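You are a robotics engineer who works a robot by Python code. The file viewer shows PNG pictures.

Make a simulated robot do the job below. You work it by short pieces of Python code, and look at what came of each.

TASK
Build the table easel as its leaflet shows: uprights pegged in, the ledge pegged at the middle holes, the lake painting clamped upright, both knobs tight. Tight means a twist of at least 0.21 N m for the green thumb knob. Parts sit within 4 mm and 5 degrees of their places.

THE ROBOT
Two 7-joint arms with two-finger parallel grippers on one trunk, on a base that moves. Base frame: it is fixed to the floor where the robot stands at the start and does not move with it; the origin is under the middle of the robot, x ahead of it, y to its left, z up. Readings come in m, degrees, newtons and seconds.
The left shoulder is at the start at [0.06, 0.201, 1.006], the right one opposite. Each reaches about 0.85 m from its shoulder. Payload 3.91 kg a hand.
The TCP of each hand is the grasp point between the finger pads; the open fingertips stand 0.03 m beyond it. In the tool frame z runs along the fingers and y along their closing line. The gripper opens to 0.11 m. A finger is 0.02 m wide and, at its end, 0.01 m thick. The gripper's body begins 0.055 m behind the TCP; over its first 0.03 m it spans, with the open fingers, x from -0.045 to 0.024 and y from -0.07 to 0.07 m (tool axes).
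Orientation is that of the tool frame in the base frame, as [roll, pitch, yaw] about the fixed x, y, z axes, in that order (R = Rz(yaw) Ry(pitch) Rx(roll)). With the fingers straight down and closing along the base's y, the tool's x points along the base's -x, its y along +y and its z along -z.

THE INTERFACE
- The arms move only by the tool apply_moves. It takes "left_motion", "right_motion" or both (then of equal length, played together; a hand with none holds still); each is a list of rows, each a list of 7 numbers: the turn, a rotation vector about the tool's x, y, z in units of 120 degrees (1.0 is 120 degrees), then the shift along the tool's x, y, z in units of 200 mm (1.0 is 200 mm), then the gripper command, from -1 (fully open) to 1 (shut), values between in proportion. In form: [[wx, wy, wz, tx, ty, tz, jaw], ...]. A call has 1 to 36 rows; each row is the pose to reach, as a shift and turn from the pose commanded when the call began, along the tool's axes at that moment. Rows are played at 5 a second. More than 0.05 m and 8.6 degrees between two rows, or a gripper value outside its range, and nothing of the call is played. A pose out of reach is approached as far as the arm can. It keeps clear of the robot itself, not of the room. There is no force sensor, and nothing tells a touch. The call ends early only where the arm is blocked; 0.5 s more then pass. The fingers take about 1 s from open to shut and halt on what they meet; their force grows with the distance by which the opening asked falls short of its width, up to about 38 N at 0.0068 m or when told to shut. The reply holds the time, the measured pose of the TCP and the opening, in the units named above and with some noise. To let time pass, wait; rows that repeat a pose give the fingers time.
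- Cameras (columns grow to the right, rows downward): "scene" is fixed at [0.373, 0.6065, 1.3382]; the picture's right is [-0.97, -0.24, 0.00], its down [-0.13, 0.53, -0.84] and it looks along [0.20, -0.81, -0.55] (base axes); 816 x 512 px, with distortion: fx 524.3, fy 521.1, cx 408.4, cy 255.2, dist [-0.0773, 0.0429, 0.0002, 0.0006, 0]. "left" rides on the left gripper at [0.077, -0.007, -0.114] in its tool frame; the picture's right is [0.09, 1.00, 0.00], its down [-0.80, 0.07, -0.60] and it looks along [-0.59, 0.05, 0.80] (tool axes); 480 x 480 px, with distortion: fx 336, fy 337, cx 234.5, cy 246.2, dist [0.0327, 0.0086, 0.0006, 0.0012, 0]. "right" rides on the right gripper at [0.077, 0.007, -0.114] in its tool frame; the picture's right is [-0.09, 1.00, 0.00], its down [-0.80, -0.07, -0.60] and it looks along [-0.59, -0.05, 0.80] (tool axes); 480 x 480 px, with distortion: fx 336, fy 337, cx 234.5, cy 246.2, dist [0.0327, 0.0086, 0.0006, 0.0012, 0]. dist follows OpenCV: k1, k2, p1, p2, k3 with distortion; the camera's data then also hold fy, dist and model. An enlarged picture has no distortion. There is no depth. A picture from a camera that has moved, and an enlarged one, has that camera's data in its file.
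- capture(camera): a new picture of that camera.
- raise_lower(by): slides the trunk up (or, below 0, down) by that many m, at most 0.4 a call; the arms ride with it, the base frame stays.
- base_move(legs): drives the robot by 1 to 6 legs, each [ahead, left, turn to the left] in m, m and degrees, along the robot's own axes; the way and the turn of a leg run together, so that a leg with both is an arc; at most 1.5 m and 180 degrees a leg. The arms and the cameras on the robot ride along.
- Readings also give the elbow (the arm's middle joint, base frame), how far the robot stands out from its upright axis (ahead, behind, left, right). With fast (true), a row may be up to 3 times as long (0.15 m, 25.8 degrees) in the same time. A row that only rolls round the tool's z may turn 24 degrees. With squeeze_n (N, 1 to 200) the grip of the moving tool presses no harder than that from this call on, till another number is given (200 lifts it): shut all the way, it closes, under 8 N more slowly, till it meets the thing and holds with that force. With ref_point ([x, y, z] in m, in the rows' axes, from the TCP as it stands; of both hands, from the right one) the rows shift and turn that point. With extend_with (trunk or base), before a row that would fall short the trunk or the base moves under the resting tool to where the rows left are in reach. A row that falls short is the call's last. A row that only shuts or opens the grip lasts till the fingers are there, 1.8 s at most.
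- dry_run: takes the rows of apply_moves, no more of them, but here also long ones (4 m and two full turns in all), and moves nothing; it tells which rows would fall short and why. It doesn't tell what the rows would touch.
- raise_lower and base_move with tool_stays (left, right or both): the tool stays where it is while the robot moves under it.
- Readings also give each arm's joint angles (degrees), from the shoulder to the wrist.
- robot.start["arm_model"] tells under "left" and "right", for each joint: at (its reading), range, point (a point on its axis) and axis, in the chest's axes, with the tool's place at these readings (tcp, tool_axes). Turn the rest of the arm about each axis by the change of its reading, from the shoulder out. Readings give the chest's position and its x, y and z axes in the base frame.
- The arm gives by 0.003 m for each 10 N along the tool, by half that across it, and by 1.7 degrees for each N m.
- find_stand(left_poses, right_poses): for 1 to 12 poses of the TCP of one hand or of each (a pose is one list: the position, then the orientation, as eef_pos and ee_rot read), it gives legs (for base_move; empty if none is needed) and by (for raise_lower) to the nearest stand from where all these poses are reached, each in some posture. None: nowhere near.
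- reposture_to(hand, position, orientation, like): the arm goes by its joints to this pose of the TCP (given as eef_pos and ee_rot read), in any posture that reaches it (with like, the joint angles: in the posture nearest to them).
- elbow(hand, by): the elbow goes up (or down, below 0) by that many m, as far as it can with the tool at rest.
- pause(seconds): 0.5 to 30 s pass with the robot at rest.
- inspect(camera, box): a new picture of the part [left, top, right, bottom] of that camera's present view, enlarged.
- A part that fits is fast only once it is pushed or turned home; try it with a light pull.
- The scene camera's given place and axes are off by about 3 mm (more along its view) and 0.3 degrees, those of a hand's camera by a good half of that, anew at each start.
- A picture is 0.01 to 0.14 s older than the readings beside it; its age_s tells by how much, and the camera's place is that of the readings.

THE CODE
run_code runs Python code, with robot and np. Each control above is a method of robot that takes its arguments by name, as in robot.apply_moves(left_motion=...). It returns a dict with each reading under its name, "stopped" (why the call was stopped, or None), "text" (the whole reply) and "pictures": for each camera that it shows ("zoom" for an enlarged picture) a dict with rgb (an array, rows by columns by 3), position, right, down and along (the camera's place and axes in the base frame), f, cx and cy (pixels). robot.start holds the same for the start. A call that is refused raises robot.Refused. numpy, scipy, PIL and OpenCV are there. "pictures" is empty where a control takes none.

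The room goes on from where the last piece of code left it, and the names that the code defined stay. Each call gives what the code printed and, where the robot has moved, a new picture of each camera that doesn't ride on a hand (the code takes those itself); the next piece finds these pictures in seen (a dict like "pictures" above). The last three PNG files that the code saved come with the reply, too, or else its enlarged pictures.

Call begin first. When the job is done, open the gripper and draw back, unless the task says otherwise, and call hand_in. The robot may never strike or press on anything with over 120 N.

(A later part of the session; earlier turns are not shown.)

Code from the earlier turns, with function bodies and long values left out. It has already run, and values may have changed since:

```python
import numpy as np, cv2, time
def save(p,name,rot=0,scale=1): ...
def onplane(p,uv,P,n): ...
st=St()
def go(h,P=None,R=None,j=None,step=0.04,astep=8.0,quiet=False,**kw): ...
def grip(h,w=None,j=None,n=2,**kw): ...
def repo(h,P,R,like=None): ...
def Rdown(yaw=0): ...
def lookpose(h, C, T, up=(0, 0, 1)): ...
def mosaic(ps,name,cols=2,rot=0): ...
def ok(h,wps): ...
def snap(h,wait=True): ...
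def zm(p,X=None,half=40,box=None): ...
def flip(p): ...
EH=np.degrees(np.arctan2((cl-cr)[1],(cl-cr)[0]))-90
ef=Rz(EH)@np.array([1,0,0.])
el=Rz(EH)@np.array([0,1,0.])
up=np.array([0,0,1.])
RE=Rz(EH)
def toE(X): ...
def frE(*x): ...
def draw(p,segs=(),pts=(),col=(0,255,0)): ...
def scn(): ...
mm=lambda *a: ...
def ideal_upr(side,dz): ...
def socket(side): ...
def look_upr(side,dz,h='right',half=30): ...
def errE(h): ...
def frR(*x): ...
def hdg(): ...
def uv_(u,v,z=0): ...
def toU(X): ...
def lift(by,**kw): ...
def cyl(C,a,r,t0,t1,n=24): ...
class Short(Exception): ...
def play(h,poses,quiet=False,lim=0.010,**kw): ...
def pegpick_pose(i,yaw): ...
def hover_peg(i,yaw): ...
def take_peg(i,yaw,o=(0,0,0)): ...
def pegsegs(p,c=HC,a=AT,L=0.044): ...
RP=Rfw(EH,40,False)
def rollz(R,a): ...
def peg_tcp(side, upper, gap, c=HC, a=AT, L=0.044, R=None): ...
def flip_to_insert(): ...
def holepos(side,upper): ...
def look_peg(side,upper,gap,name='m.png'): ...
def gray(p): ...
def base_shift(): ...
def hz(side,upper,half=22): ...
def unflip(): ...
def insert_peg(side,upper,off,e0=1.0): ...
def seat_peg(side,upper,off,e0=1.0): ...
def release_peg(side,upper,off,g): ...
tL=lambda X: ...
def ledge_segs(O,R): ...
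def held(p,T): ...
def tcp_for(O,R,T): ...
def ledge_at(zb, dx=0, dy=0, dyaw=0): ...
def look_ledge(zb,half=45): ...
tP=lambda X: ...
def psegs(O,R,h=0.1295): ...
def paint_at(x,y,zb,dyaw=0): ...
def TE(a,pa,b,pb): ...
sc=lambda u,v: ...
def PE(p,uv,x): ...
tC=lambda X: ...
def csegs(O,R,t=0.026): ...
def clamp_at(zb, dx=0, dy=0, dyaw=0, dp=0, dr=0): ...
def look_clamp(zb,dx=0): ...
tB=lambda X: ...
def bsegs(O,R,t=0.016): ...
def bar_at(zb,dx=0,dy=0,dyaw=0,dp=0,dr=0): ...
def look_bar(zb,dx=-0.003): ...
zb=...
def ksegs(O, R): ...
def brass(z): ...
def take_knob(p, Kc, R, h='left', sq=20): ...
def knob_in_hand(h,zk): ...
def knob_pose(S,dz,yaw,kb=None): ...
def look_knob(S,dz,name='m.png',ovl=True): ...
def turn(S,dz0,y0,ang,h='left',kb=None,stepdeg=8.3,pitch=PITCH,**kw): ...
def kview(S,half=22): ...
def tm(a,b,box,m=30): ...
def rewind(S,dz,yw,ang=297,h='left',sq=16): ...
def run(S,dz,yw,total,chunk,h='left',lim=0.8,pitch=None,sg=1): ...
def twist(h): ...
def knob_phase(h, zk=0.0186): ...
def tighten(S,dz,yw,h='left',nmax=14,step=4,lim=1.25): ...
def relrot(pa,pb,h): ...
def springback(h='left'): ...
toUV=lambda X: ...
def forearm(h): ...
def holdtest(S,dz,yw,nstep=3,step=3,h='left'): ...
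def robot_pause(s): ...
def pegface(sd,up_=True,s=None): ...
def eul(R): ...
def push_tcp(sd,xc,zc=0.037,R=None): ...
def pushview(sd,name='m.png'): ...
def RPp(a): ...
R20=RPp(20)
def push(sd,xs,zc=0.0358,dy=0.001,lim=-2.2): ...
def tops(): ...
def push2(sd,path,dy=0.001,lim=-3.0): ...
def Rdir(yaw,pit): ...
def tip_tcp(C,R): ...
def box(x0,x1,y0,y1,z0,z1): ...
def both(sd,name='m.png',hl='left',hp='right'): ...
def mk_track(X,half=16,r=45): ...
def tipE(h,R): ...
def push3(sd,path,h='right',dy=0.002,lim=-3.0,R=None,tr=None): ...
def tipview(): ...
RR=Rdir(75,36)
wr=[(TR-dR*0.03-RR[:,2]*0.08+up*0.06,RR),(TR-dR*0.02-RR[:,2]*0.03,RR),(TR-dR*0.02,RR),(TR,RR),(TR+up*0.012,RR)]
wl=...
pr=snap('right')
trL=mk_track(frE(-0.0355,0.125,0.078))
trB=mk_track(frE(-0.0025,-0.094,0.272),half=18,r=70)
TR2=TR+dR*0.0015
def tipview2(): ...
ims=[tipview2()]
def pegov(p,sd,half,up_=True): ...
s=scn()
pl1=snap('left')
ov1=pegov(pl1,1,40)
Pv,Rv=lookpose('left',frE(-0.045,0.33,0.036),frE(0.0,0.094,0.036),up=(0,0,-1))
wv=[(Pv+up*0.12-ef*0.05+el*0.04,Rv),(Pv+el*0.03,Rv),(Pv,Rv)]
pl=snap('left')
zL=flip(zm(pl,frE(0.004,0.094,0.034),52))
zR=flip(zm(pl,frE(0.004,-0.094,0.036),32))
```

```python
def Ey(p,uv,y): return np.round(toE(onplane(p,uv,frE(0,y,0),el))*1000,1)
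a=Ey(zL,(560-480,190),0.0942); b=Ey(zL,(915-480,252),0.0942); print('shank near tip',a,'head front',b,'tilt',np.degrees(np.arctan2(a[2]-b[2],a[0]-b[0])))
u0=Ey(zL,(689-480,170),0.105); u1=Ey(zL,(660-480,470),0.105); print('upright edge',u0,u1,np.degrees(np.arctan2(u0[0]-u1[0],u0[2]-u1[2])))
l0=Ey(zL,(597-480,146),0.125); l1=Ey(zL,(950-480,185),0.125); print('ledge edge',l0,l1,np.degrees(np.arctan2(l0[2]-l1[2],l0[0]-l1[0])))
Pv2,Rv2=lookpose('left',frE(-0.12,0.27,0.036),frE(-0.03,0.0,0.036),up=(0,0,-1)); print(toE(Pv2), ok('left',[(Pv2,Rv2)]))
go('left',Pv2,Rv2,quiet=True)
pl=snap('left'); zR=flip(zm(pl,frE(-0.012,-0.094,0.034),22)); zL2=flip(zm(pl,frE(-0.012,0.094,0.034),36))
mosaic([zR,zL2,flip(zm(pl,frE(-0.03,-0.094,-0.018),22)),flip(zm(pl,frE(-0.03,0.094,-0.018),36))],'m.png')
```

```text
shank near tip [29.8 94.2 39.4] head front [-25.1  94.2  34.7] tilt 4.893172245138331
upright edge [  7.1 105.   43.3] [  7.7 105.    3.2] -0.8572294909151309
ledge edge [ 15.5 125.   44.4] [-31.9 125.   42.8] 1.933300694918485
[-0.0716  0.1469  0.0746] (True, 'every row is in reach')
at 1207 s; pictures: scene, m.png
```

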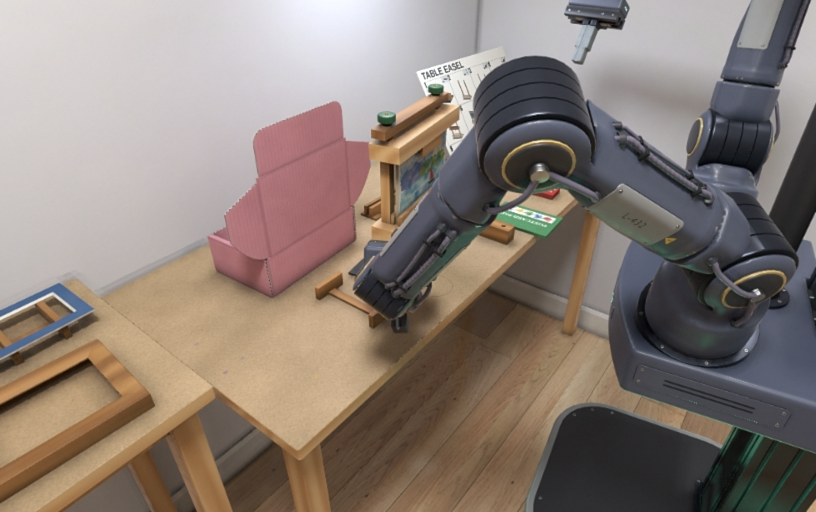

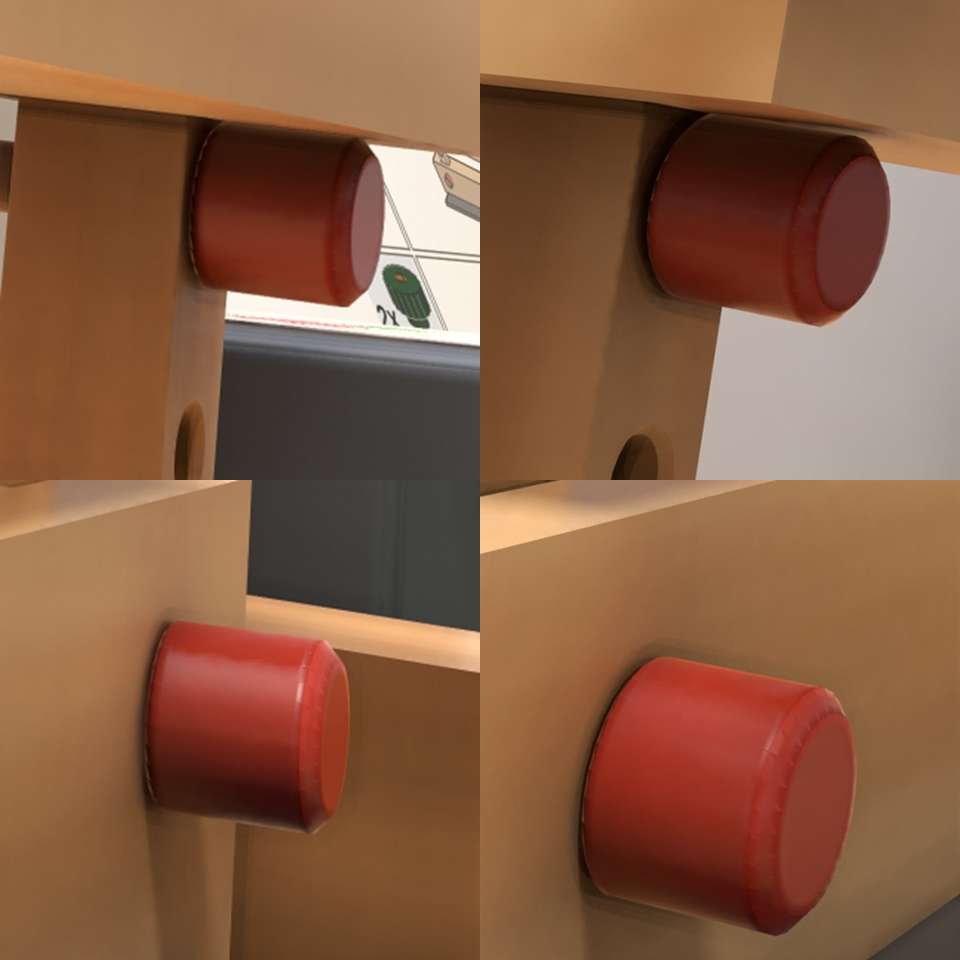

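```python
a=Ey(zR,(210,204),-0.0942); b=Ey(zR,(350,222),-0.0942); print('right head axis',a,b,np.degrees(np.arctan2(a[2]-b[2],a[0]-b[0])))
u0=Ey(zR,(18,100),-0.083); u1=Ey(zR,(0,330),-0.083); print('upright edge',np.degrees(np.arctan2(u0[0]-u1[0],u0[2]-u1[2])))
P1=Pv2-ef*0.06+el*0.03+up*0.10
Pf,Rf=lookpose('left',frE(-0.30,0.16,0.19),frE(-0.02,0.0,0.15),up=(0,0,-1)); print(np.round(toE(Pf),3))
print(ok('left',[(P1,Rv2),(Pf,Rf)]))
```

```text
right head axis [ -8.6 -94.2  36.8] [-22.9 -94.2  36.3] 2.0025331318268824
upright edge 0.2677353387022084
[-0.179  0.099  0.212]
(True, 'every row is in reach')
at 1207 s; pictures: scene
```

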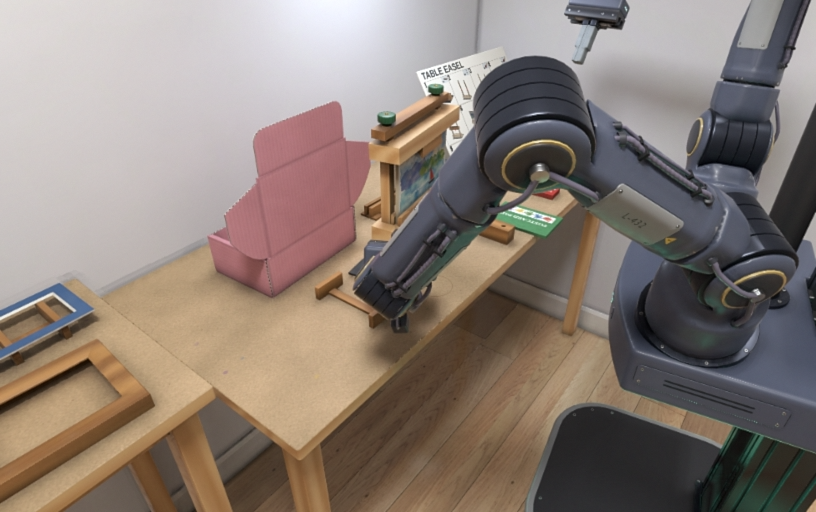

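```python
pl=snap('left'); zR=flip(zm(pl,frE(0.004,-0.094,0.036),36)); zL2=flip(zm(pl,frE(0.002,0.094,0.036),66))
def big(z,y0,y1): return cv2.resize(np.ascontiguousarray(z['rgb'][y0:y1]),None,fx=2,fy=2,interpolation=cv2.INTER_CUBIC)
im=np.vstack([big(zR,140,340),big(zL2,140,340)]); im=(255*(im/255.)**0.7).astype(np.uint8); save(im,'m.png')
```

```text
at 1208 s; pictures: scene, m.png
```

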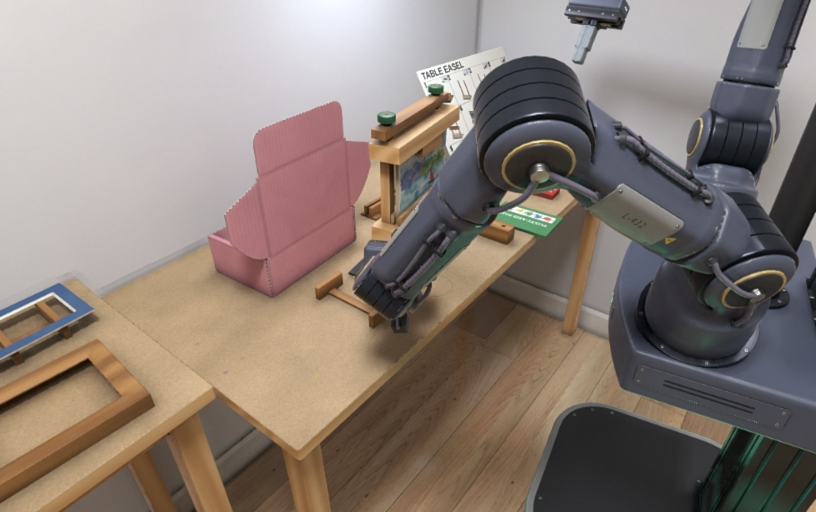

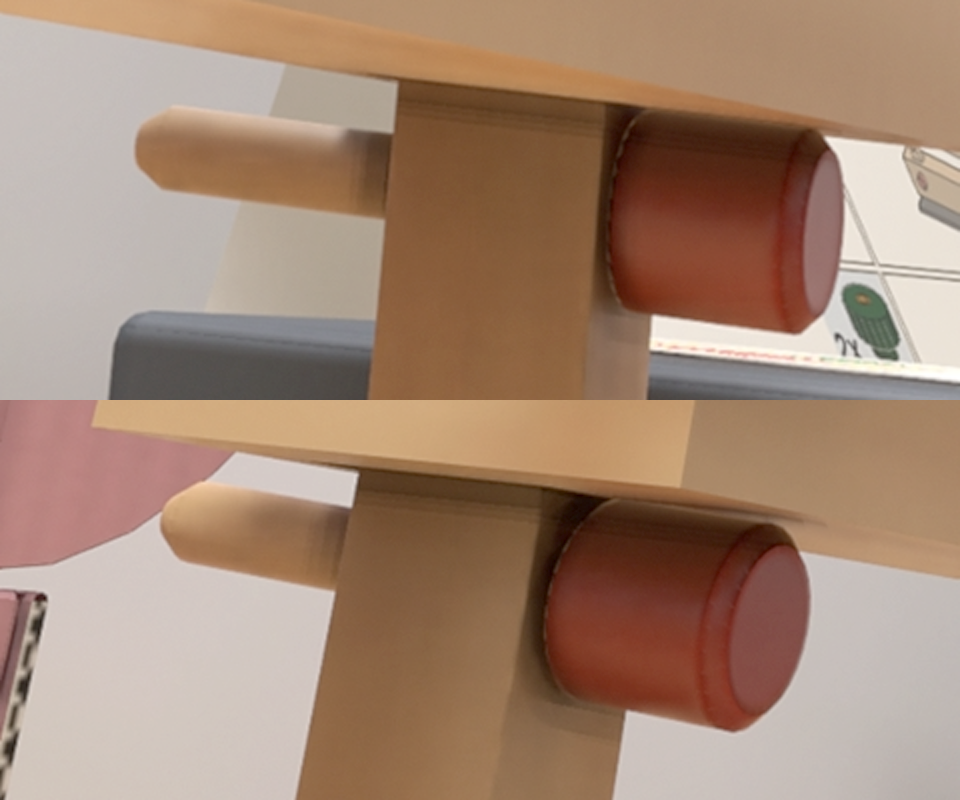

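```python
def f(z,u,v,off): return ((u+0.5)/2-0.5,(v-off+0.5)/2-0.5+140)
for nm,z,y,off,tip,face in (('R',zR,-0.0942,0,(169,148),(823,235)),('L',zL2,0.0942,400,(197,522),(770,628))):
    a=Ey(z,f(z,*tip,off),y); b=Ey(z,f(z,*face,off),y); print(nm,a,b,round(np.degrees(np.arctan2(a[2]-b[2],a[0]-b[0])),2))
u0=Ey(zR,f(zR,398,90,0),-0.0832); u1=Ey(zR,f(zR,369,398,0),-0.0832); print('R upright',u0,u1,np.degrees(np.arctan2(u0[0]-u1[0],u0[2]-u1[2])))
u0=Ey(zL2,f(zL2,358,478,400),0.1052); u1=Ey(zL2,f(zL2,296,798,400),0.1052); print('L upright',u0,u1,np.degrees(np.arctan2(u0[0]-u1[0],u0[2]-u1[2])))
print(toE(np.array(pl['position'])))
```

```text
R [ 32.4 -94.2  38.4] [-24.7 -94.2  36.1] 2.31
L [31.7 94.2 40.3] [-25.3  94.2  35.6] 4.71
R upright [  8.3 -83.2  44.2] [  8.7 -83.2  20.8] -0.9793196543394839
L upright [  7.4 105.2  44.1] [  7.8 105.2  20.1] -0.9548412538721874
[-0.1209  0.2743  0.0333]
at 1208 s; pictures: none, as the robot has not moved
```

```python
go('left',P1,Rv2,quiet=True); go('left',Pf,Rf,quiet=True); print(st.last['left_joint angles'])
pf=snap('left'); save(flip(pf),'l.png')
print(ok('left',[(frE(-0.20,0.20,0.27),Rdown(EH-40)),(frE(-0.21,0.20,0.28),Rdown(EH-100)),wl[0],wl[1],wl[2],(push_tcp(1,-0.075,0.037,R20),R20),(push_tcp(1,-0.022,0.038,R20),R20)]))
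RB=Rdown(EH-90)
print(ok('right',[(frE(-0.12,-0.15,0.37),RB),(frE(-0.002,0,0.35),RB),(frE(-0.002,0,0.274),RB)]))
```

```text
[75.6, 40.5, 101.1, 145.2, 51.7, -35.8, -97.9]
(True, 'every row is in reach')
(False, 'right hand would fall short: row 2 (row 2: joint 6 at its end (1 is at the shoulder); short by 0.021 m and 0.0 degrees; another posture of the arm reaches the last pose; with extend_with the robot looks for a place from which the rows are in reach)')
at 1212 s; pictures: scene, l.png
```

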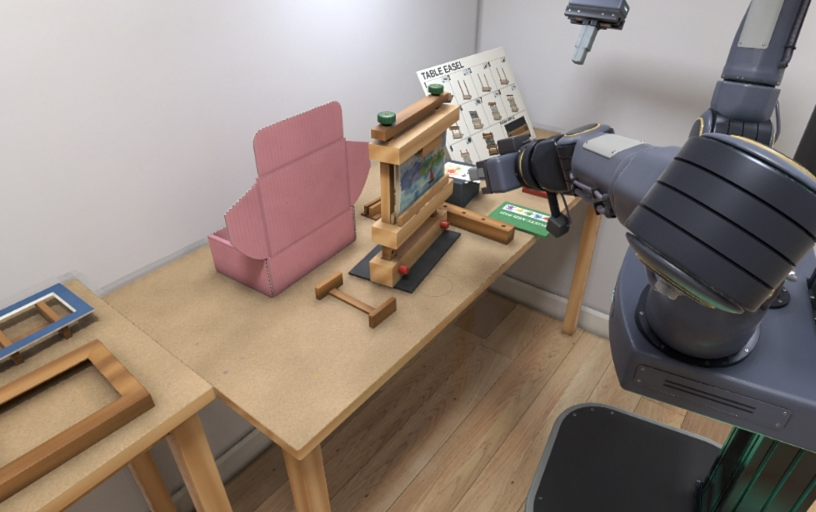

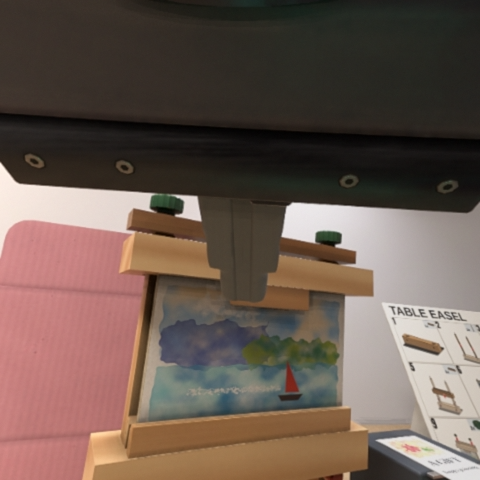

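```python
zp=flip(zm(pf,frE(-0.022,0,0.12),135)); save(zp,'m.png')
RB=Rdir(90,75)
def barT(x,z=0.250,y=-0.02): return frE(x,y,z)-RB[:,2]*0.024
wb=[(barT(-0.12,0.31,-0.12),RB),(barT(-0.002,0.295),RB),(barT(-0.002),RB)]
print(ok('right',wb))
```

```text
(True, 'every row is in reach')
at 1212 s; pictures: scene, m.png
```

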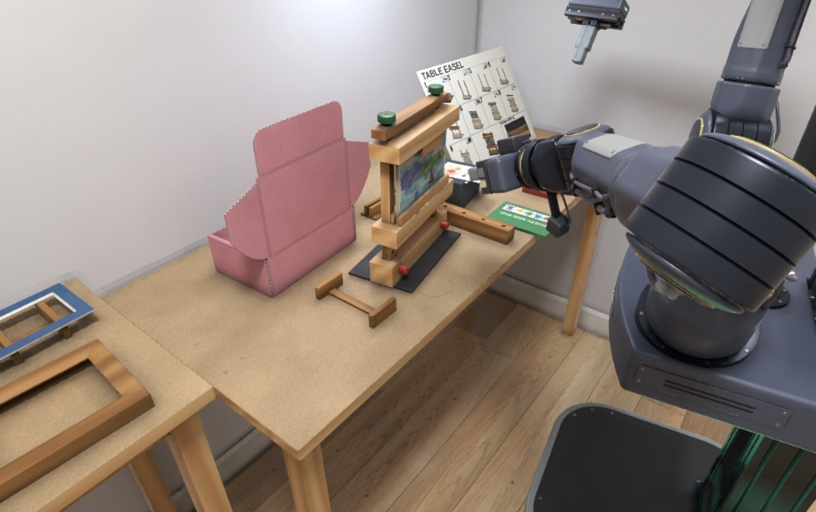

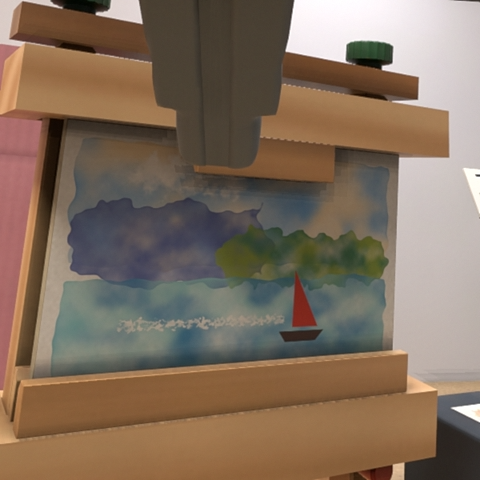

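```python
for x in (-0.021,-0.024): print(x,PE(zp,(35,377),x),PE(zp,(392,350),x),PE(zp,(68,122),x-0.002),PE(zp,(399,154),x-0.002))
print('ledge R',PE(zp,(437,392),-0.0355),'clamp',PE(zp,(22,45),-0.038),PE(zp,(448,112),-0.038))
for w in [(frE(-0.20,0.20,0.27),Rdown(EH-40)),(frE(-0.21,0.20,0.28),Rdown(EH-100)),wl[0],wl[1],wl[2],(push_tcp(1,-0.075,0.037,R20),R20)]:
    go('left',*w,quiet=True); print(st.last['left_joint angles'])
go('right',*wb[0],quiet=True); grip('right',w=0.05,n=4,squeeze_n=8,quiet=True); go('right',*wb[1],quiet=True); print(errE('right'),st.last['right_joint angles'],st.last['right_grip_width'])
pr=snap('right'); zb=zm(pr,frE(-0.002,-0.02,0.259),70)
mosaic([pr,draw(zb,box(-0.0136,0.0084,-0.06,0.03,0.2589,0.259),col=(255,255,0))],'m.png')
```

```text
-0.021 [-21.   96.6  96. ] [ -21.  -103.    95.4] [-23.   97.3 203.6] [ -23.  -103.2  205.7]
-0.024 [-24.   97.3  97. ] [ -24.  -100.2   96.5] [-26.   98.  203.5] [ -26.  -100.3  205.6]
ledge R [ -35.5 -123.1   76.7] clamp [-38.  124.4 232.9] [ -38.  -127.7  233.3]
[56.9, 35.1, 99.8, 101.7, 131.8, -100.8, -172.6]
left: [ 0.4353 -0.0322  1.0629] [-179.9    0.   115. ] w=0.0 err=[  8.    0.1 -10.2] rot=[-0.   0.1 48.5] q=[50.9, 51.0, 110.4, 102.0, 122.4, -115.0, -172.6]  t 1215.7 
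clock: 1215.7
left_eef_pos: [0.4353, -0.0322, 1.0629]
left_ee_rot: [-179.9, 0.0, 115.0]
left_grip_width: 0.0
left_joint angles: [50.9, 51.0, 110.4, 102.0, 122.4, -115.0, -172.6]
left_elbow: [0.3501, 0.2394, 1.1358]
left hand out of reach, approached as far as the arm can: row 2 (row 2: joint 6, 7 at its end (1 is at the shoulder); short by 0.001 m and 3.0 degrees)
right_eef_pos: [0.2939, -0.545, 1.1157]
right_ee_rot: [-179.9, -30.0, 61.4]
right_grip_width: 0.0
right_joint angles: [78.0, -7.0, 52.7, 93.3, 16.8, 88.3, 77.9]
right_elbow: [0.0034, -0.4434, 1.3361]
left joints allow a turn about the tool's z of: [0.0, -360.0]
trunk travel left (down, up): [-0.449, 0.141]
robot x, y, heading: [0.0217, -0.1595, -13.9]
stands out: [0.434, 0.287, 0.535, 0.468]
chest position: [0.0206, -0.1596, 1.0062]
chest axes: [[0.9704, -0.2415, -0.0014], [0.2415, 0.9704, -0.0001], [0.0013, -0.0002, 1.0]]
Traceback (most recent call last):
  File "code195", line 4, in <module>
    go('left',*w,quiet=True); print(st.last['left_joint angles'])
    ~~^^^^^^^^^^^^^^^^^^^^^^
  File "code46", line 13, in play
    show(r,h); print(r['text']); sync(h); raise Short(str(r['stopped']))
                                          ^^^^^^^^^^^^^^^^^^^^^^^^^^^^^^
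Short: None
at 1216 s; pictures: scene
```

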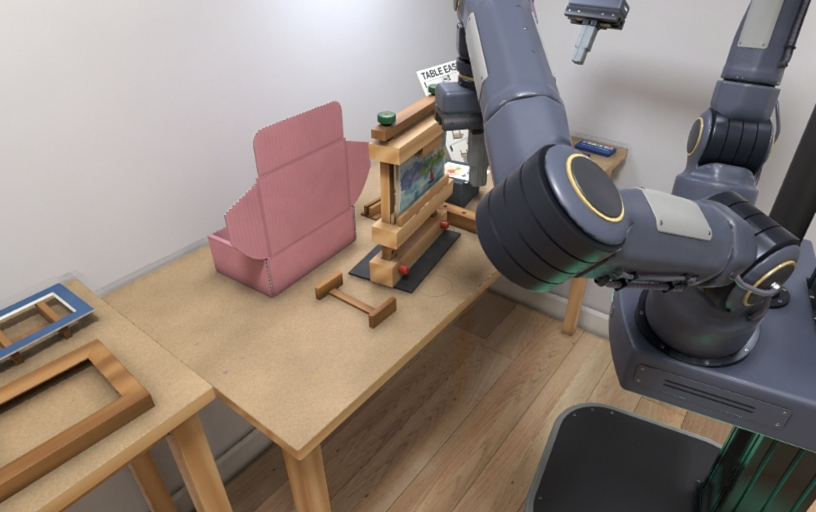

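```python
Pa=frE(-0.26,0.32,0.32)
for Ra in (Rdown(EH-30),Rdir(150,105),Rdown(EH-10)):
    o_=ok('left',[(Pa,Ra)]); print(o_)
    if o_[0]: break
if o_[0]:
    go('left',Pa,Ra,quiet=True); print(st.last['left_joint angles'])
    repo('left',frE(-0.26,0.30,0.34),Rdown(EH-30),like=[45,-8,48,99,-13,89,-25])
```

```text
(False, 'left hand would fall short: row 1 (row 1: joint 6, 7 at its end (1 is at the shoulder); short by 0.084 m and 12.0 degrees; another posture of the arm reaches the last pose; with extend_with the robot looks for a place from which the rows are in reach)')
(True, 'every row is in reach')
[85.5, 51.2, 138.0, 102.8, 124.7, -114.2, -172.0]
left: [0.4015 0.0765 1.1332] [-179.9   -0.3  136.7] w=0.0 err=[-0.5 -0.1  0.1] rot=[0.1 0.3 0.2] q=[44.6, -12.5, 35.3, 95.6, -12.6, 91.3, -39.7]  t 1224.5
at 1225 s; pictures: scene
```

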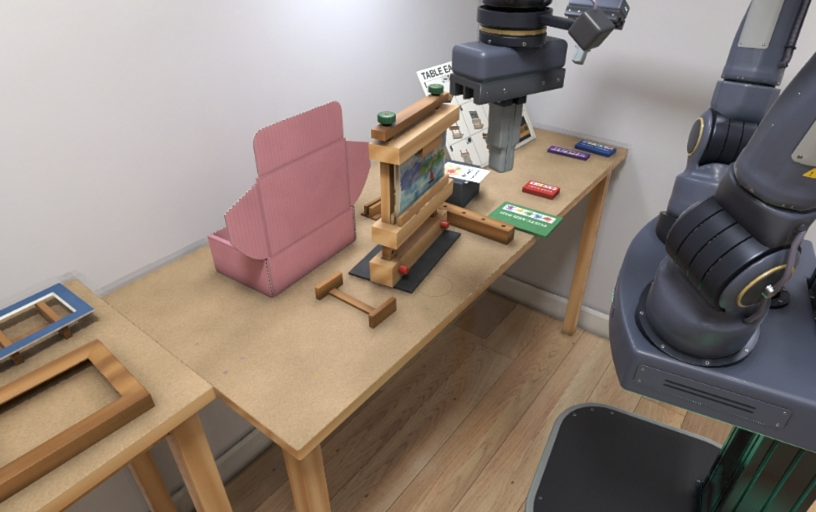

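```python
for w in [(frE(-0.23,0.22,0.32),Rdown(EH-120)),wl[0],wl[1],wl[2],(push_tcp(1,-0.075,0.037,R20),R20)]:
    go('left',*w,quiet=True); print(st.last['left_joint angles'])
go('right',*wb[0],quiet=True); grip('right',w=0.05,n=4,squeeze_n=8,quiet=True); go('right',*wb[1],quiet=True); print(errE('right'),st.last['right_joint angles'],st.last['right_grip_width'])
pr=snap('right'); zb=zm(pr,frE(-0.002,-0.02,0.259),70)
mosaic([pr,draw(zb,box(-0.0136,0.0084,-0.06,0.03,0.2589,0.259),col=(255,255,0))],'m.png')
```

```text
[26.1, -3.8, 37.2, 98.4, -17.4, 88.7, -107.6]
[15.1, 12.5, 45.1, 102.2, -26.3, 80.7, -112.7]
[7.4, 9.1, 42.7, 136.9, -97.0, 43.7, -74.0]
[11.7, 47.5, 31.4, 135.6, -140.8, 64.3, -48.4]
[-3.1, 58.8, 8.0, 134.2, -163.9, 85.6, -24.4]
(array([ 0.5, -1.5, -0.3]), array([0.1, 0.5, 0.2])) [-10.2, 55.4, 51.2, 37.2, -44.1, 101.6, 127.4] 0.0505
at 1240 s; pictures: scene, m.png
```

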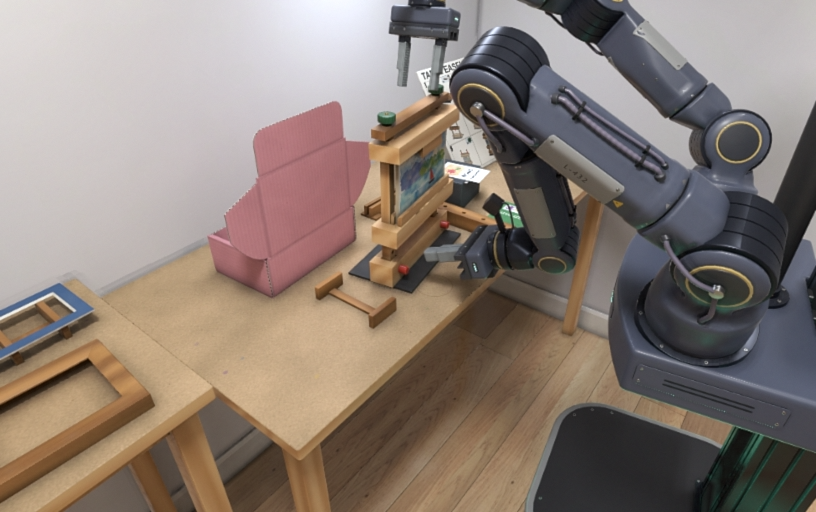

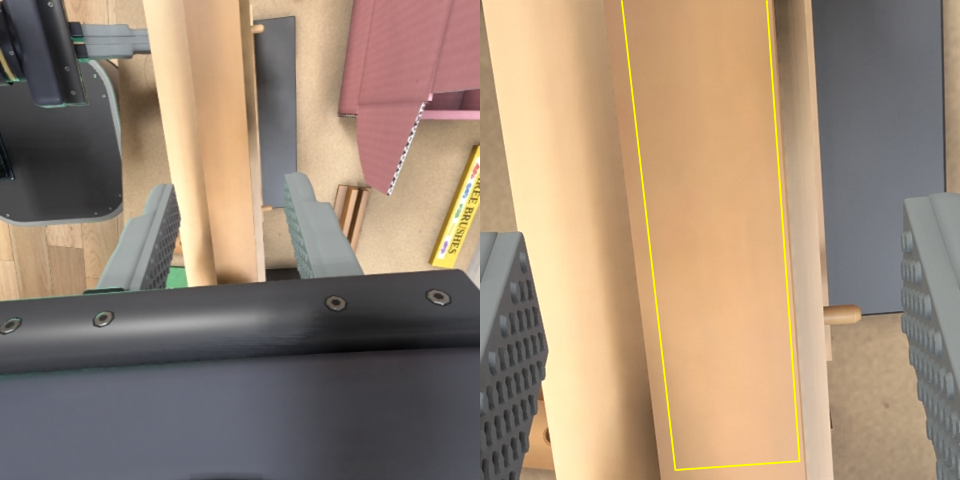

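```python
trB=mk_track(frE(-0.0025,0.094,0.270),half=22,r=70); trL=mk_track(frE(-0.0355,0.125,0.078))
go('right',barT(-0.003,0.275),RB,quiet=True); go('right',barT(-0.003,0.251),RB,quiet=True); print(errE('right')[0],trB())
grip('right',w=0.031,n=3,quiet=True); print(errE('right')[0],st.last['right_grip_width'],trB())
pr=snap('right'); zb=zm(pr,frE(-0.003,-0.02,0.259),60)
mosaic([zb,zm(scn(),frE(-0.003,-0.02,0.255),22)['rgb'][:480,168:648]],'m.png')
```

```text
[ 1.3 -0.7 -0.5] (array([0., 0.]), 1.0)
[ 0.5 -0.7 -0.7] 0.031 (array([0., 0.]), 1.0)
at 1243 s; pictures: scene, m.png
```

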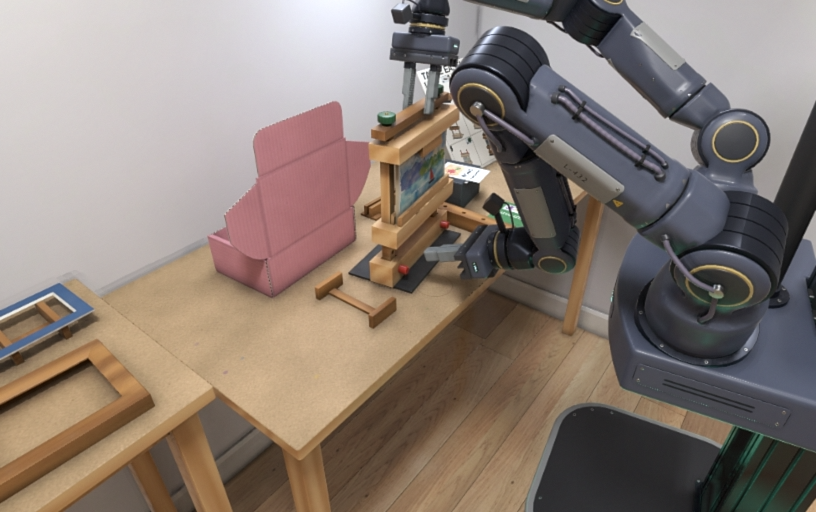

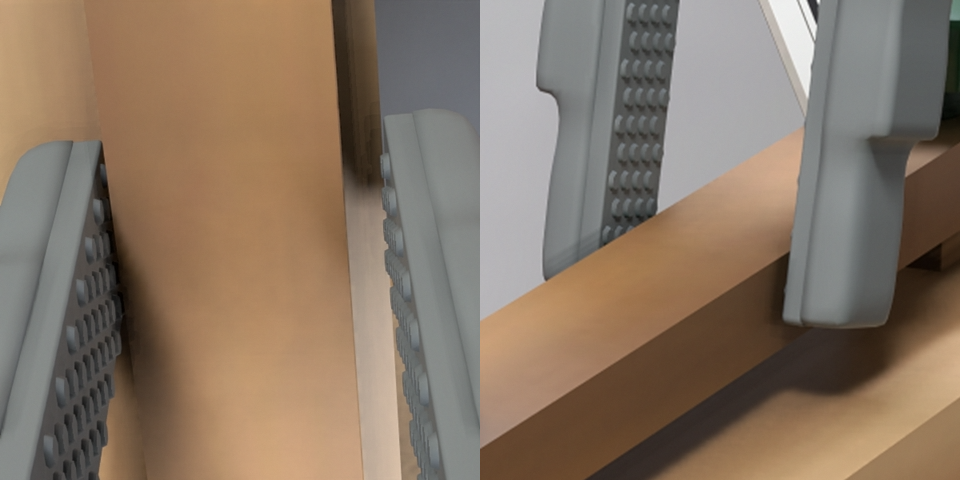

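```python
go('right',barT(-0.0043,0.251),RB,quiet=True); robot_pause(0.5); print(errE('right')[0],tipE('right',RB))
grip('right',j=1,n=6,squeeze_n=8,quiet=True); print(errE('right')[0],st.last['right_grip_width'],trB(),trL())
go('left',push_tcp(1,-0.045,0.035,R20),R20,quiet=True); go('left',push_tcp(1,-0.031,0.0345,R20),R20,quiet=True); print(errE('left')[0],tipE('left',R20),trB(),trL())
pl=snap('left'); mosaic([zm(pl,holepos(1,True)-ef*0.025,50),zm(scn(),holepos(1,True)-ef*0.02,16)['rgb'][:480,168:648]],'m.png')
```

```text
[ 0.1 -0.9  0.1] [ -4.3  -9.6 247.9]
[ 0.5 -0.  -0.3] 0.026 (array([ 1.3, -0.2]), 0.99) (array([0.4, 0.2]), 1.0)
[-1.   1.5  0.1] [-32.   95.7  34.5] (array([ 1.3, -0.1]), 0.99) (array([0.3, 0.2]), 1.0)
at 1249 s; pictures: scene, m.png
```

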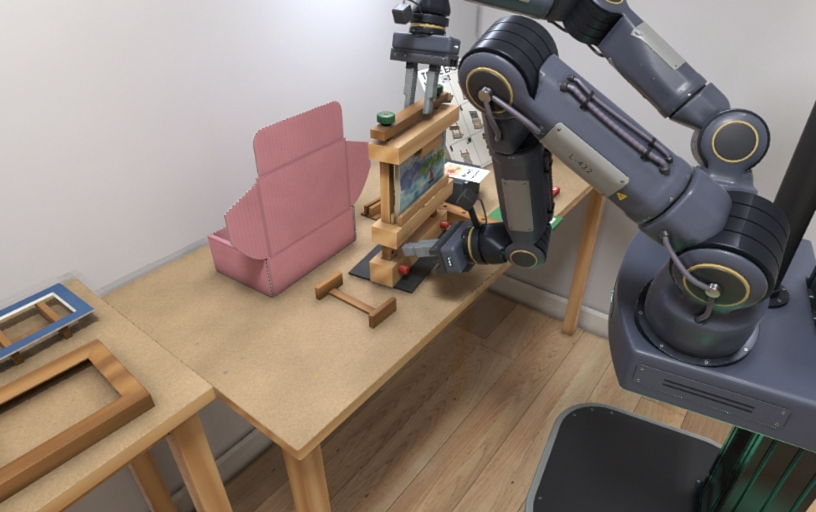

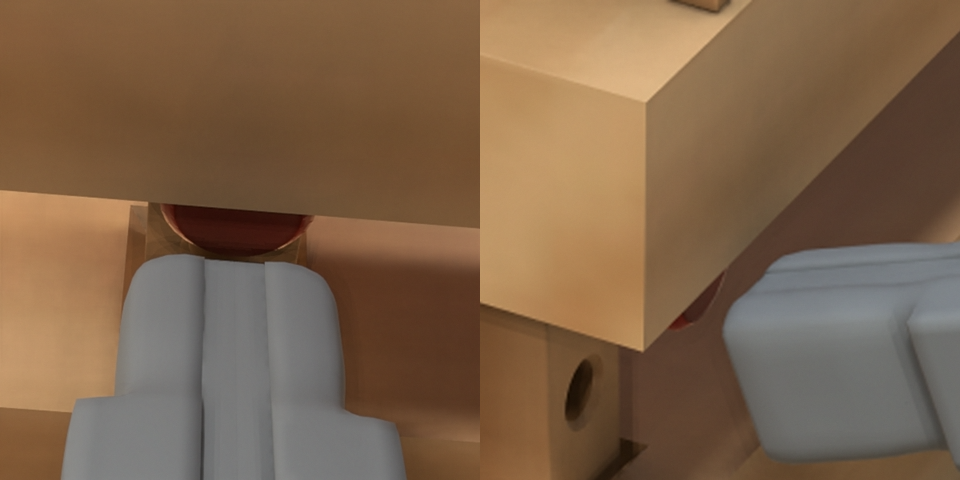

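```python
def tipv(sd): return zm(snap('right'),frE(0.024,sd*0.094,0.04),22)['rgb']
ims=[tipv(1)]
for x,zc in ((-0.028,0.0345),(-0.026,0.035),(-0.0248,0.0358),(-0.0238,0.0365),(-0.0228,0.037),(-0.022,0.0372)):
    go('left',push_tcp(1,x,zc,R20),R20,quiet=True); e=errE('left'); print(x,e[0],tipE('left',R20),trB()[0],trL()[0],errE('right')[0]); ims.append(tipv(1))
    if e[0][0]<-2.2: break
mosaic([ims[0],ims[-3],ims[-2],ims[-1]],'m.png')
```

```text
-0.028 [-1.   1.8 -0.8] [-29.   96.   33.6] [ 1.3 -0.1] [0.3 0.2] [ 0.6 -0.1 -0.3]
-0.026 [-0.6 -0.2  0.5] [-26.6  94.1  35.4] [ 1.3 -0.1] [0.1 0.2] [ 0.5 -0.2 -0.3]
-0.0248 [-1.7  1.7 -0.7] [-26.5  95.8  35. ] [ 1.5 -0.1] [0.4 0.3] [ 0.5 -0.2 -0.3]
-0.0238 [-2.2  1.4 -1.4] [-26.   95.6  34.9] [ 1.6 -0.1] [0.5 0.1] [ 0.6 -0.2 -0.3]
-0.0228 [-2.5  1.  -0.4] [-25.3  95.3  36.4] [ 2.  -0.2] [0.5 0.3] [ 0.6 -0.2 -0.3]
at 1254 s; pictures: scene, m.png
```

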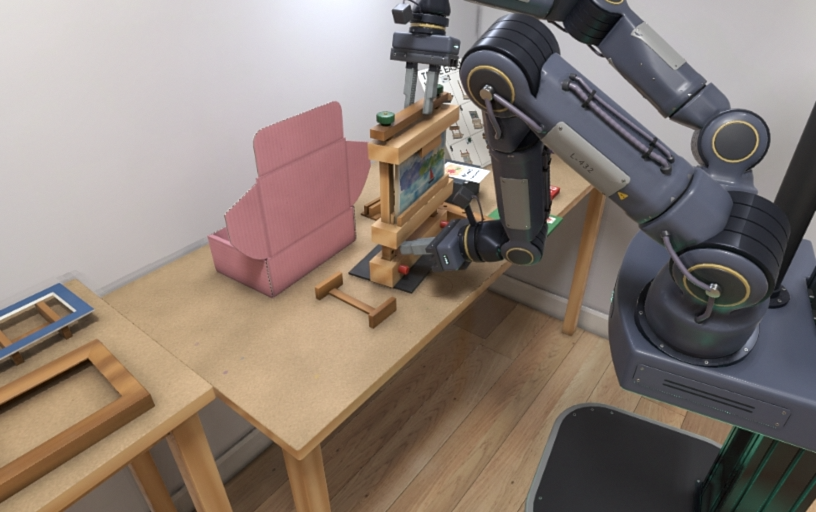

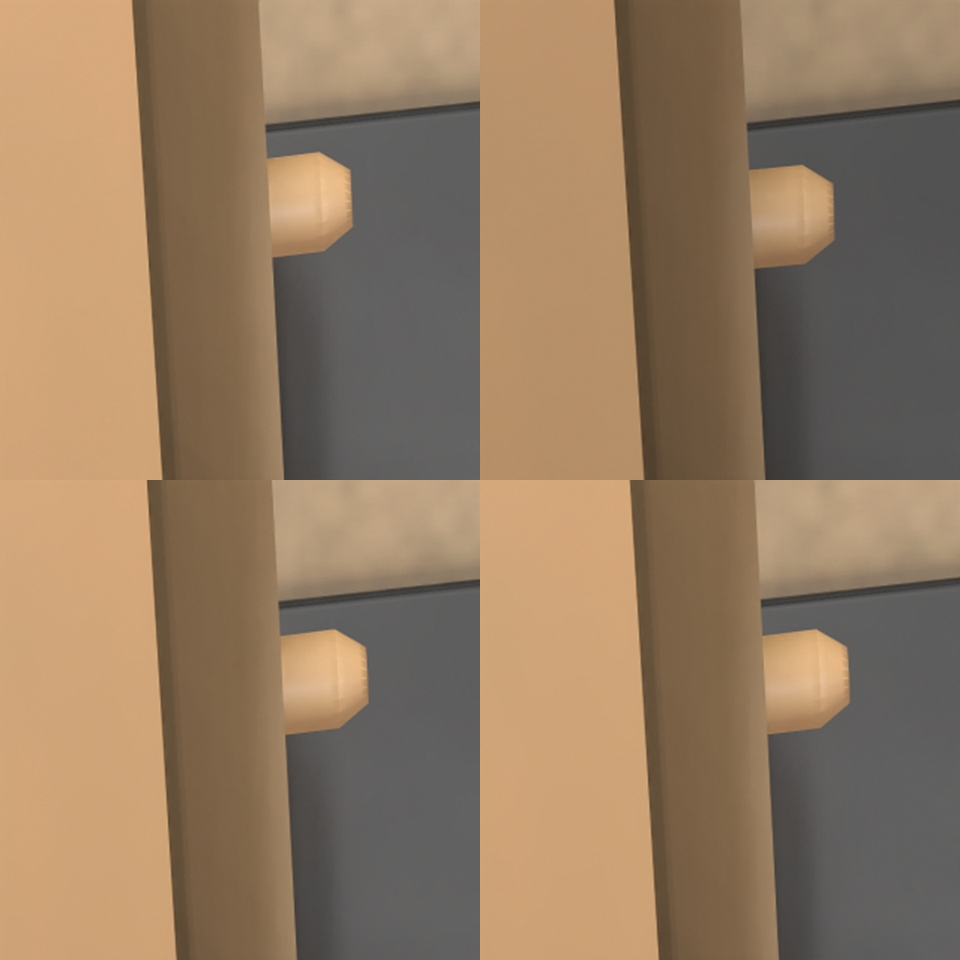

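```python
ims=[tipv(1)]
for x,zc in ((-0.0226,0.038),(-0.022,0.0388)):
    go('left',push_tcp(1,x,zc,R20),R20,quiet=True); robot_pause(1.0); e=errE('left'); print(x,e[0],tipE('left',R20),trB()[0],trL()[0],errE('right')[0]); ims.append(tipv(1))
ims.append(zm(scn(),holepos(1,True)-ef*0.02,16)['rgb'][:480,168:648])
mosaic(ims,'m.png'); print(base_shift())
```

```text
-0.0226 [-2.1 -0.6 -0.3] [-24.7  93.7  37.5] [ 2.1 -0. ] [1.  0.8] [ 0.7 -0.3 -0.3]
-0.022 [-2.5 -0.5 -0.9] [-24.5  93.7  37.7] [ 2.4 -0.1] [1.4 0.8] [ 0.8 -0.3 -0.3]
[(array([0.1, 0.1]), 0.98), (array([0.1, 0.1]), 0.96)]
at 1259 s; pictures: scene, m.png
```

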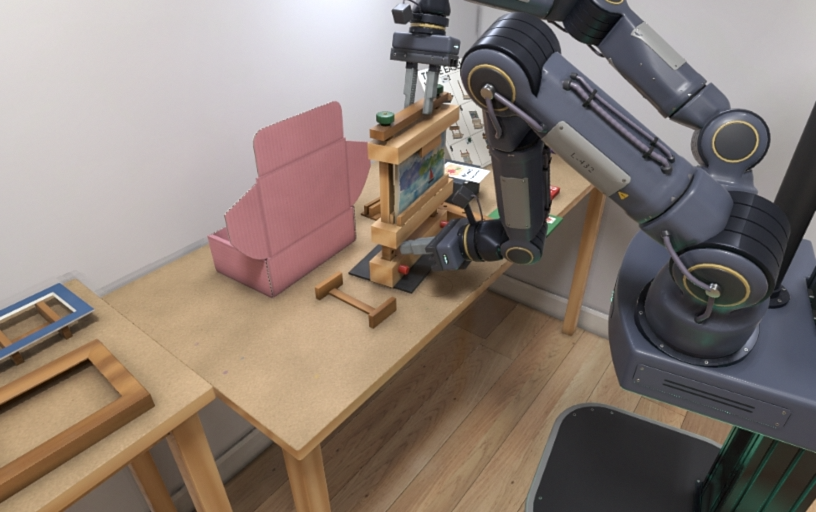

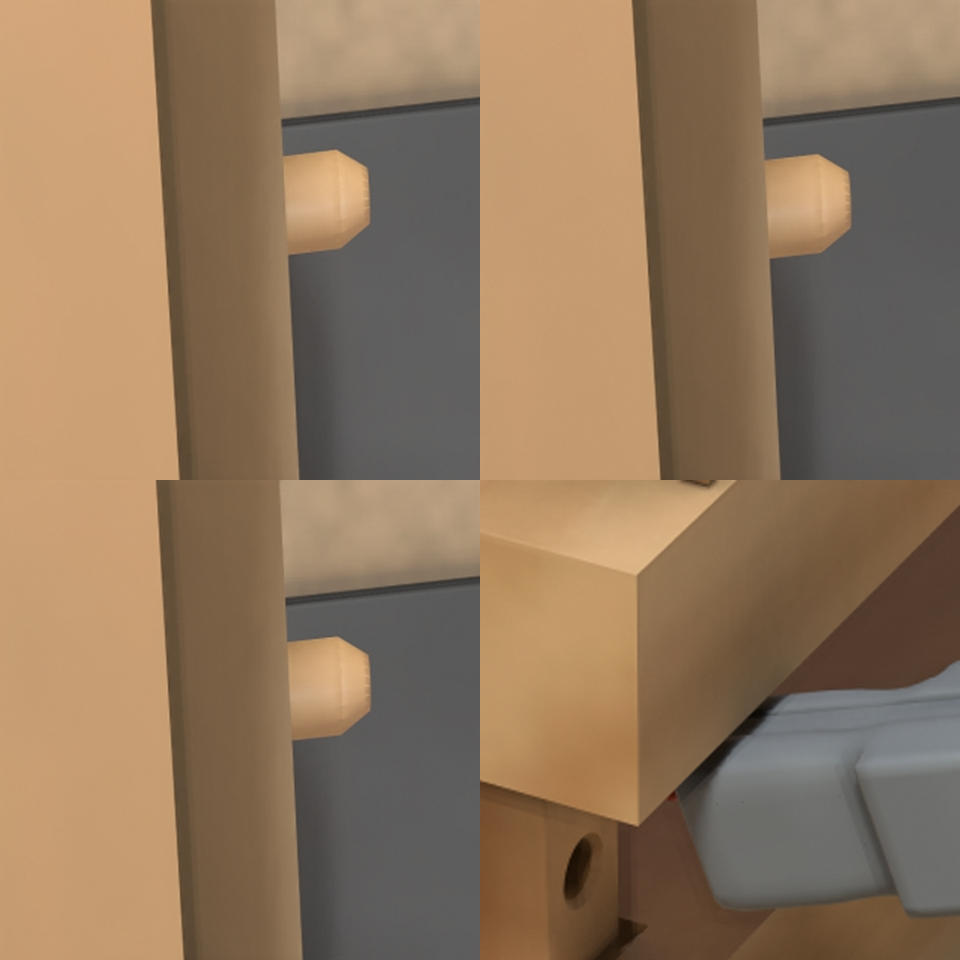

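```python
for x,zc in ((-0.025,0.0385),(-0.030,0.0375),(-0.05,0.037)):
    go('left',push_tcp(1,x,zc,R20),R20,quiet=True); print(x,trB()[0],trL()[0])
grip('right',w=0.05,n=4,quiet=True); print(trB()[0],trL()[0])
go('right',*wb[1],quiet=True); go('right',*wb[0],quiet=True); go('right',frE(-0.22,-0.33,0.32),Rdir(75,65),quiet=True)
go('left',push_tcp(1,-0.10,0.05,R20),R20,quiet=True); go('left',push_tcp(1,-0.11,0.07),RP,quiet=True)
go('left',*wl[1],quiet=True); go('left',*wl[0],quiet=True); go('left',frE(-0.20,0.26,0.28),Rdown(EH-78),quiet=True); print(st.last['left_joint angles'],trB()[0],trL()[0])
go('left',*wv[0],quiet=True); go('left',Pv2+el*0.03+up*0.01,Rv2,quiet=True); go('left',Pv2,Rv2,quiet=True); print(st.last['left_joint angles'])
def sideview():
    global zR,zL2,pl
    pl=snap('left'); zR=flip(zm(pl,frE(0.004,-0.094,0.036),36)); zL2=flip(zm(pl,frE(0.002,0.094,0.036),66))
    im=np.vstack([big(zR,140,340),big(zL2,140,340)]); im=(255*(im/255.)**0.7).astype(np.uint8); save(im,'m.png')
sideview()
```

```text
-0.025 [ 2.6 -0.1] [1.3 0.8]
-0.03 [ 2.  -0.2] [0.5 0.5]
-0.05 [ 1.8 -0.1] [0.4 0.6]
[0.2 0.1] [-0.1  0.6]
[-6.5, 1.4, -3.8, 98.4, -19.9, 81.7, -71.4] [0.2 0.1] [-0.1  0.6]
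[24.9, 44.9, 1.1, 100.2, 65.3, 61.2, -146.9]
at 1278 s; pictures: scene, m.png
```

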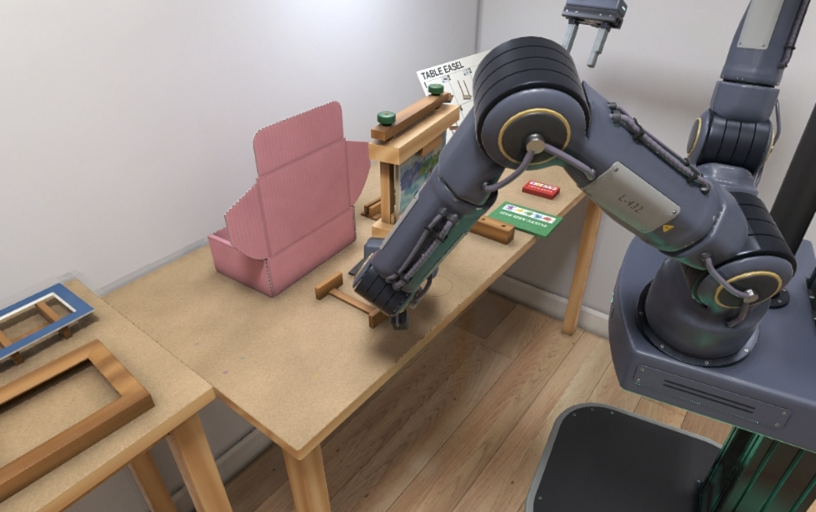

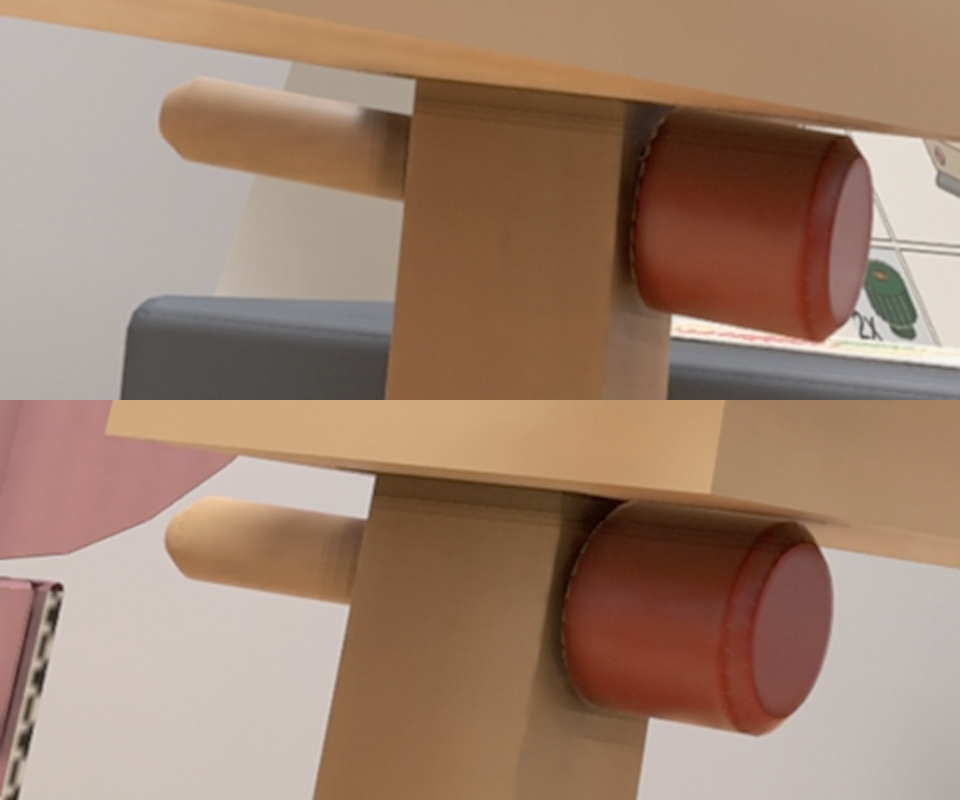

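```python
def tilts(tR,fR,tL,fL):
    for nm,z,y,off,tip,face in (('R',zR,-0.0942,0,tR,fR),('L',zL2,0.0942,400,tL,fL)):
        a=Ey(z,f(z,*tip,off),y); b=Ey(z,f(z,*face,off),y); print(nm,a,b,round(np.degrees(np.arctan2(a[2]-b[2],a[0]-b[0])),2))
tilts((191,118),(849,241),(203,537),(792,631))
u0=Ey(zR,f(zR,416,85,0),-0.0832); u1=Ey(zR,f(zR,386,398,0),-0.0832); print('R upright',u0,u1,np.degrees(np.arctan2(u0[0]-u1[0],u0[2]-u1[2])))
robot_pause(20); sideview()
```

```text
R [ 30.5 -94.2  40.4] [-26.4 -94.2  35.6] 4.82
L [30.5 94.2 39.2] [-26.5  94.2  36.1] 3.11
R upright [  6.8 -83.2  44.3] [  7.2 -83.2  20.9] -0.9793196543394884
at 1298 s; pictures: scene, m.png
```

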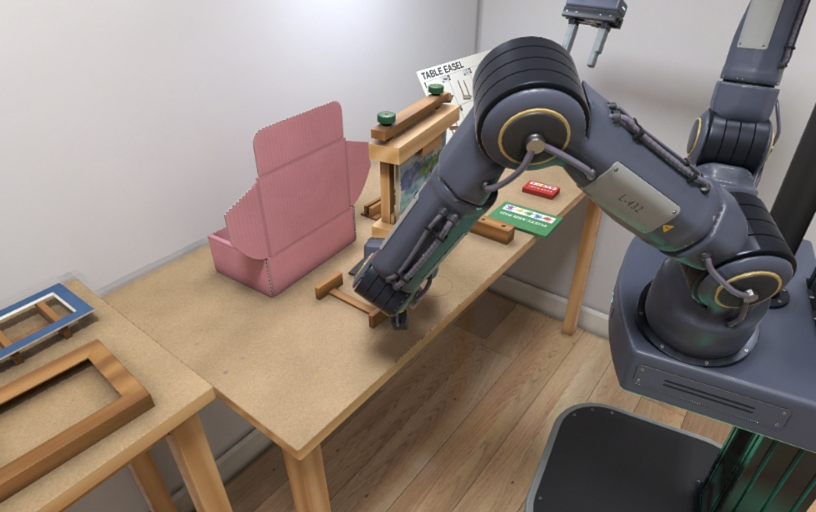

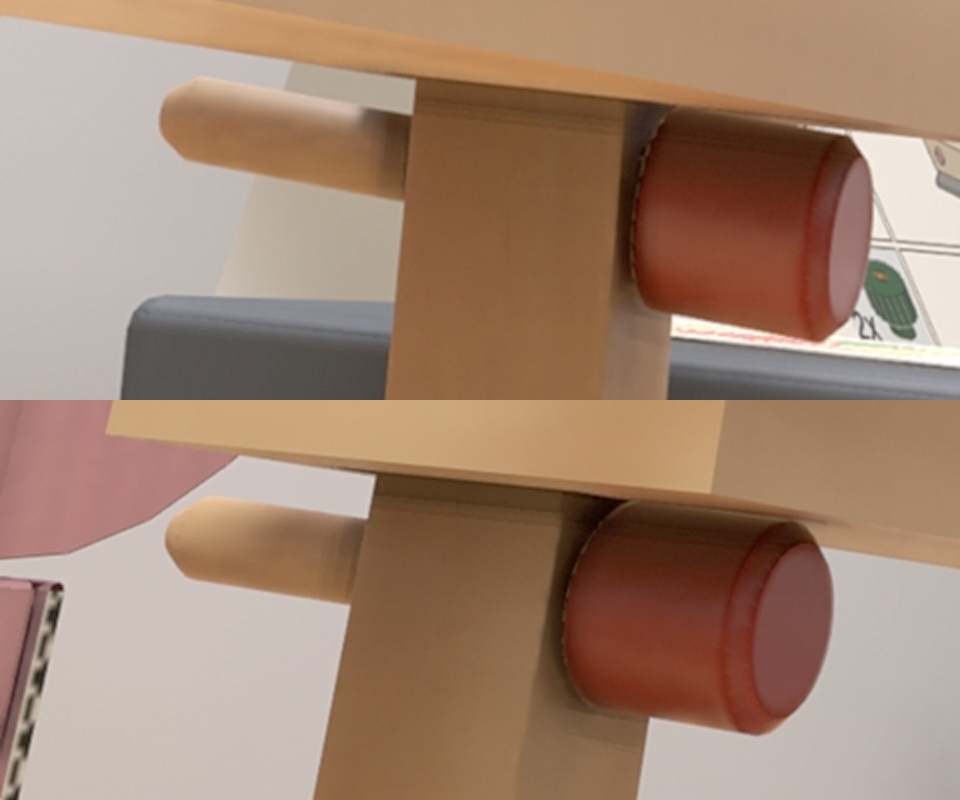

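```python
grip('right',j=1,n=3,squeeze_n=30,quiet=True)
go('right',frE(-0.24,-0.36,0.33),Rdown(EH-90),quiet=True); print(st.last['right_joint angles'])
for y_ in (0,100): go('right',frE(-0.24,-0.36,0.33),Rdown(EH+y_),quiet=True)
print(st.last['right_joint angles'])
wq=[(frE(-0.20,-0.14,0.26),Rdown(EH+150)),(frE(-0.17,-0.11,0.20),RP),(push_tcp(-1,-0.10),RP),(push_tcp(-1,-0.07,0.025,R20),R20),(push_tcp(-1,-0.02,0.025,R20),R20)]
print(ok('right',wq))
```

```text
[79.6, -14.3, 60.6, 92.6, -6.3, 87.7, 70.4]
[45.9, -7.0, 37.4, 92.7, -15.5, 89.7, -109.5]
(True, 'every row is in reach')
at 1308 s; pictures: scene
```

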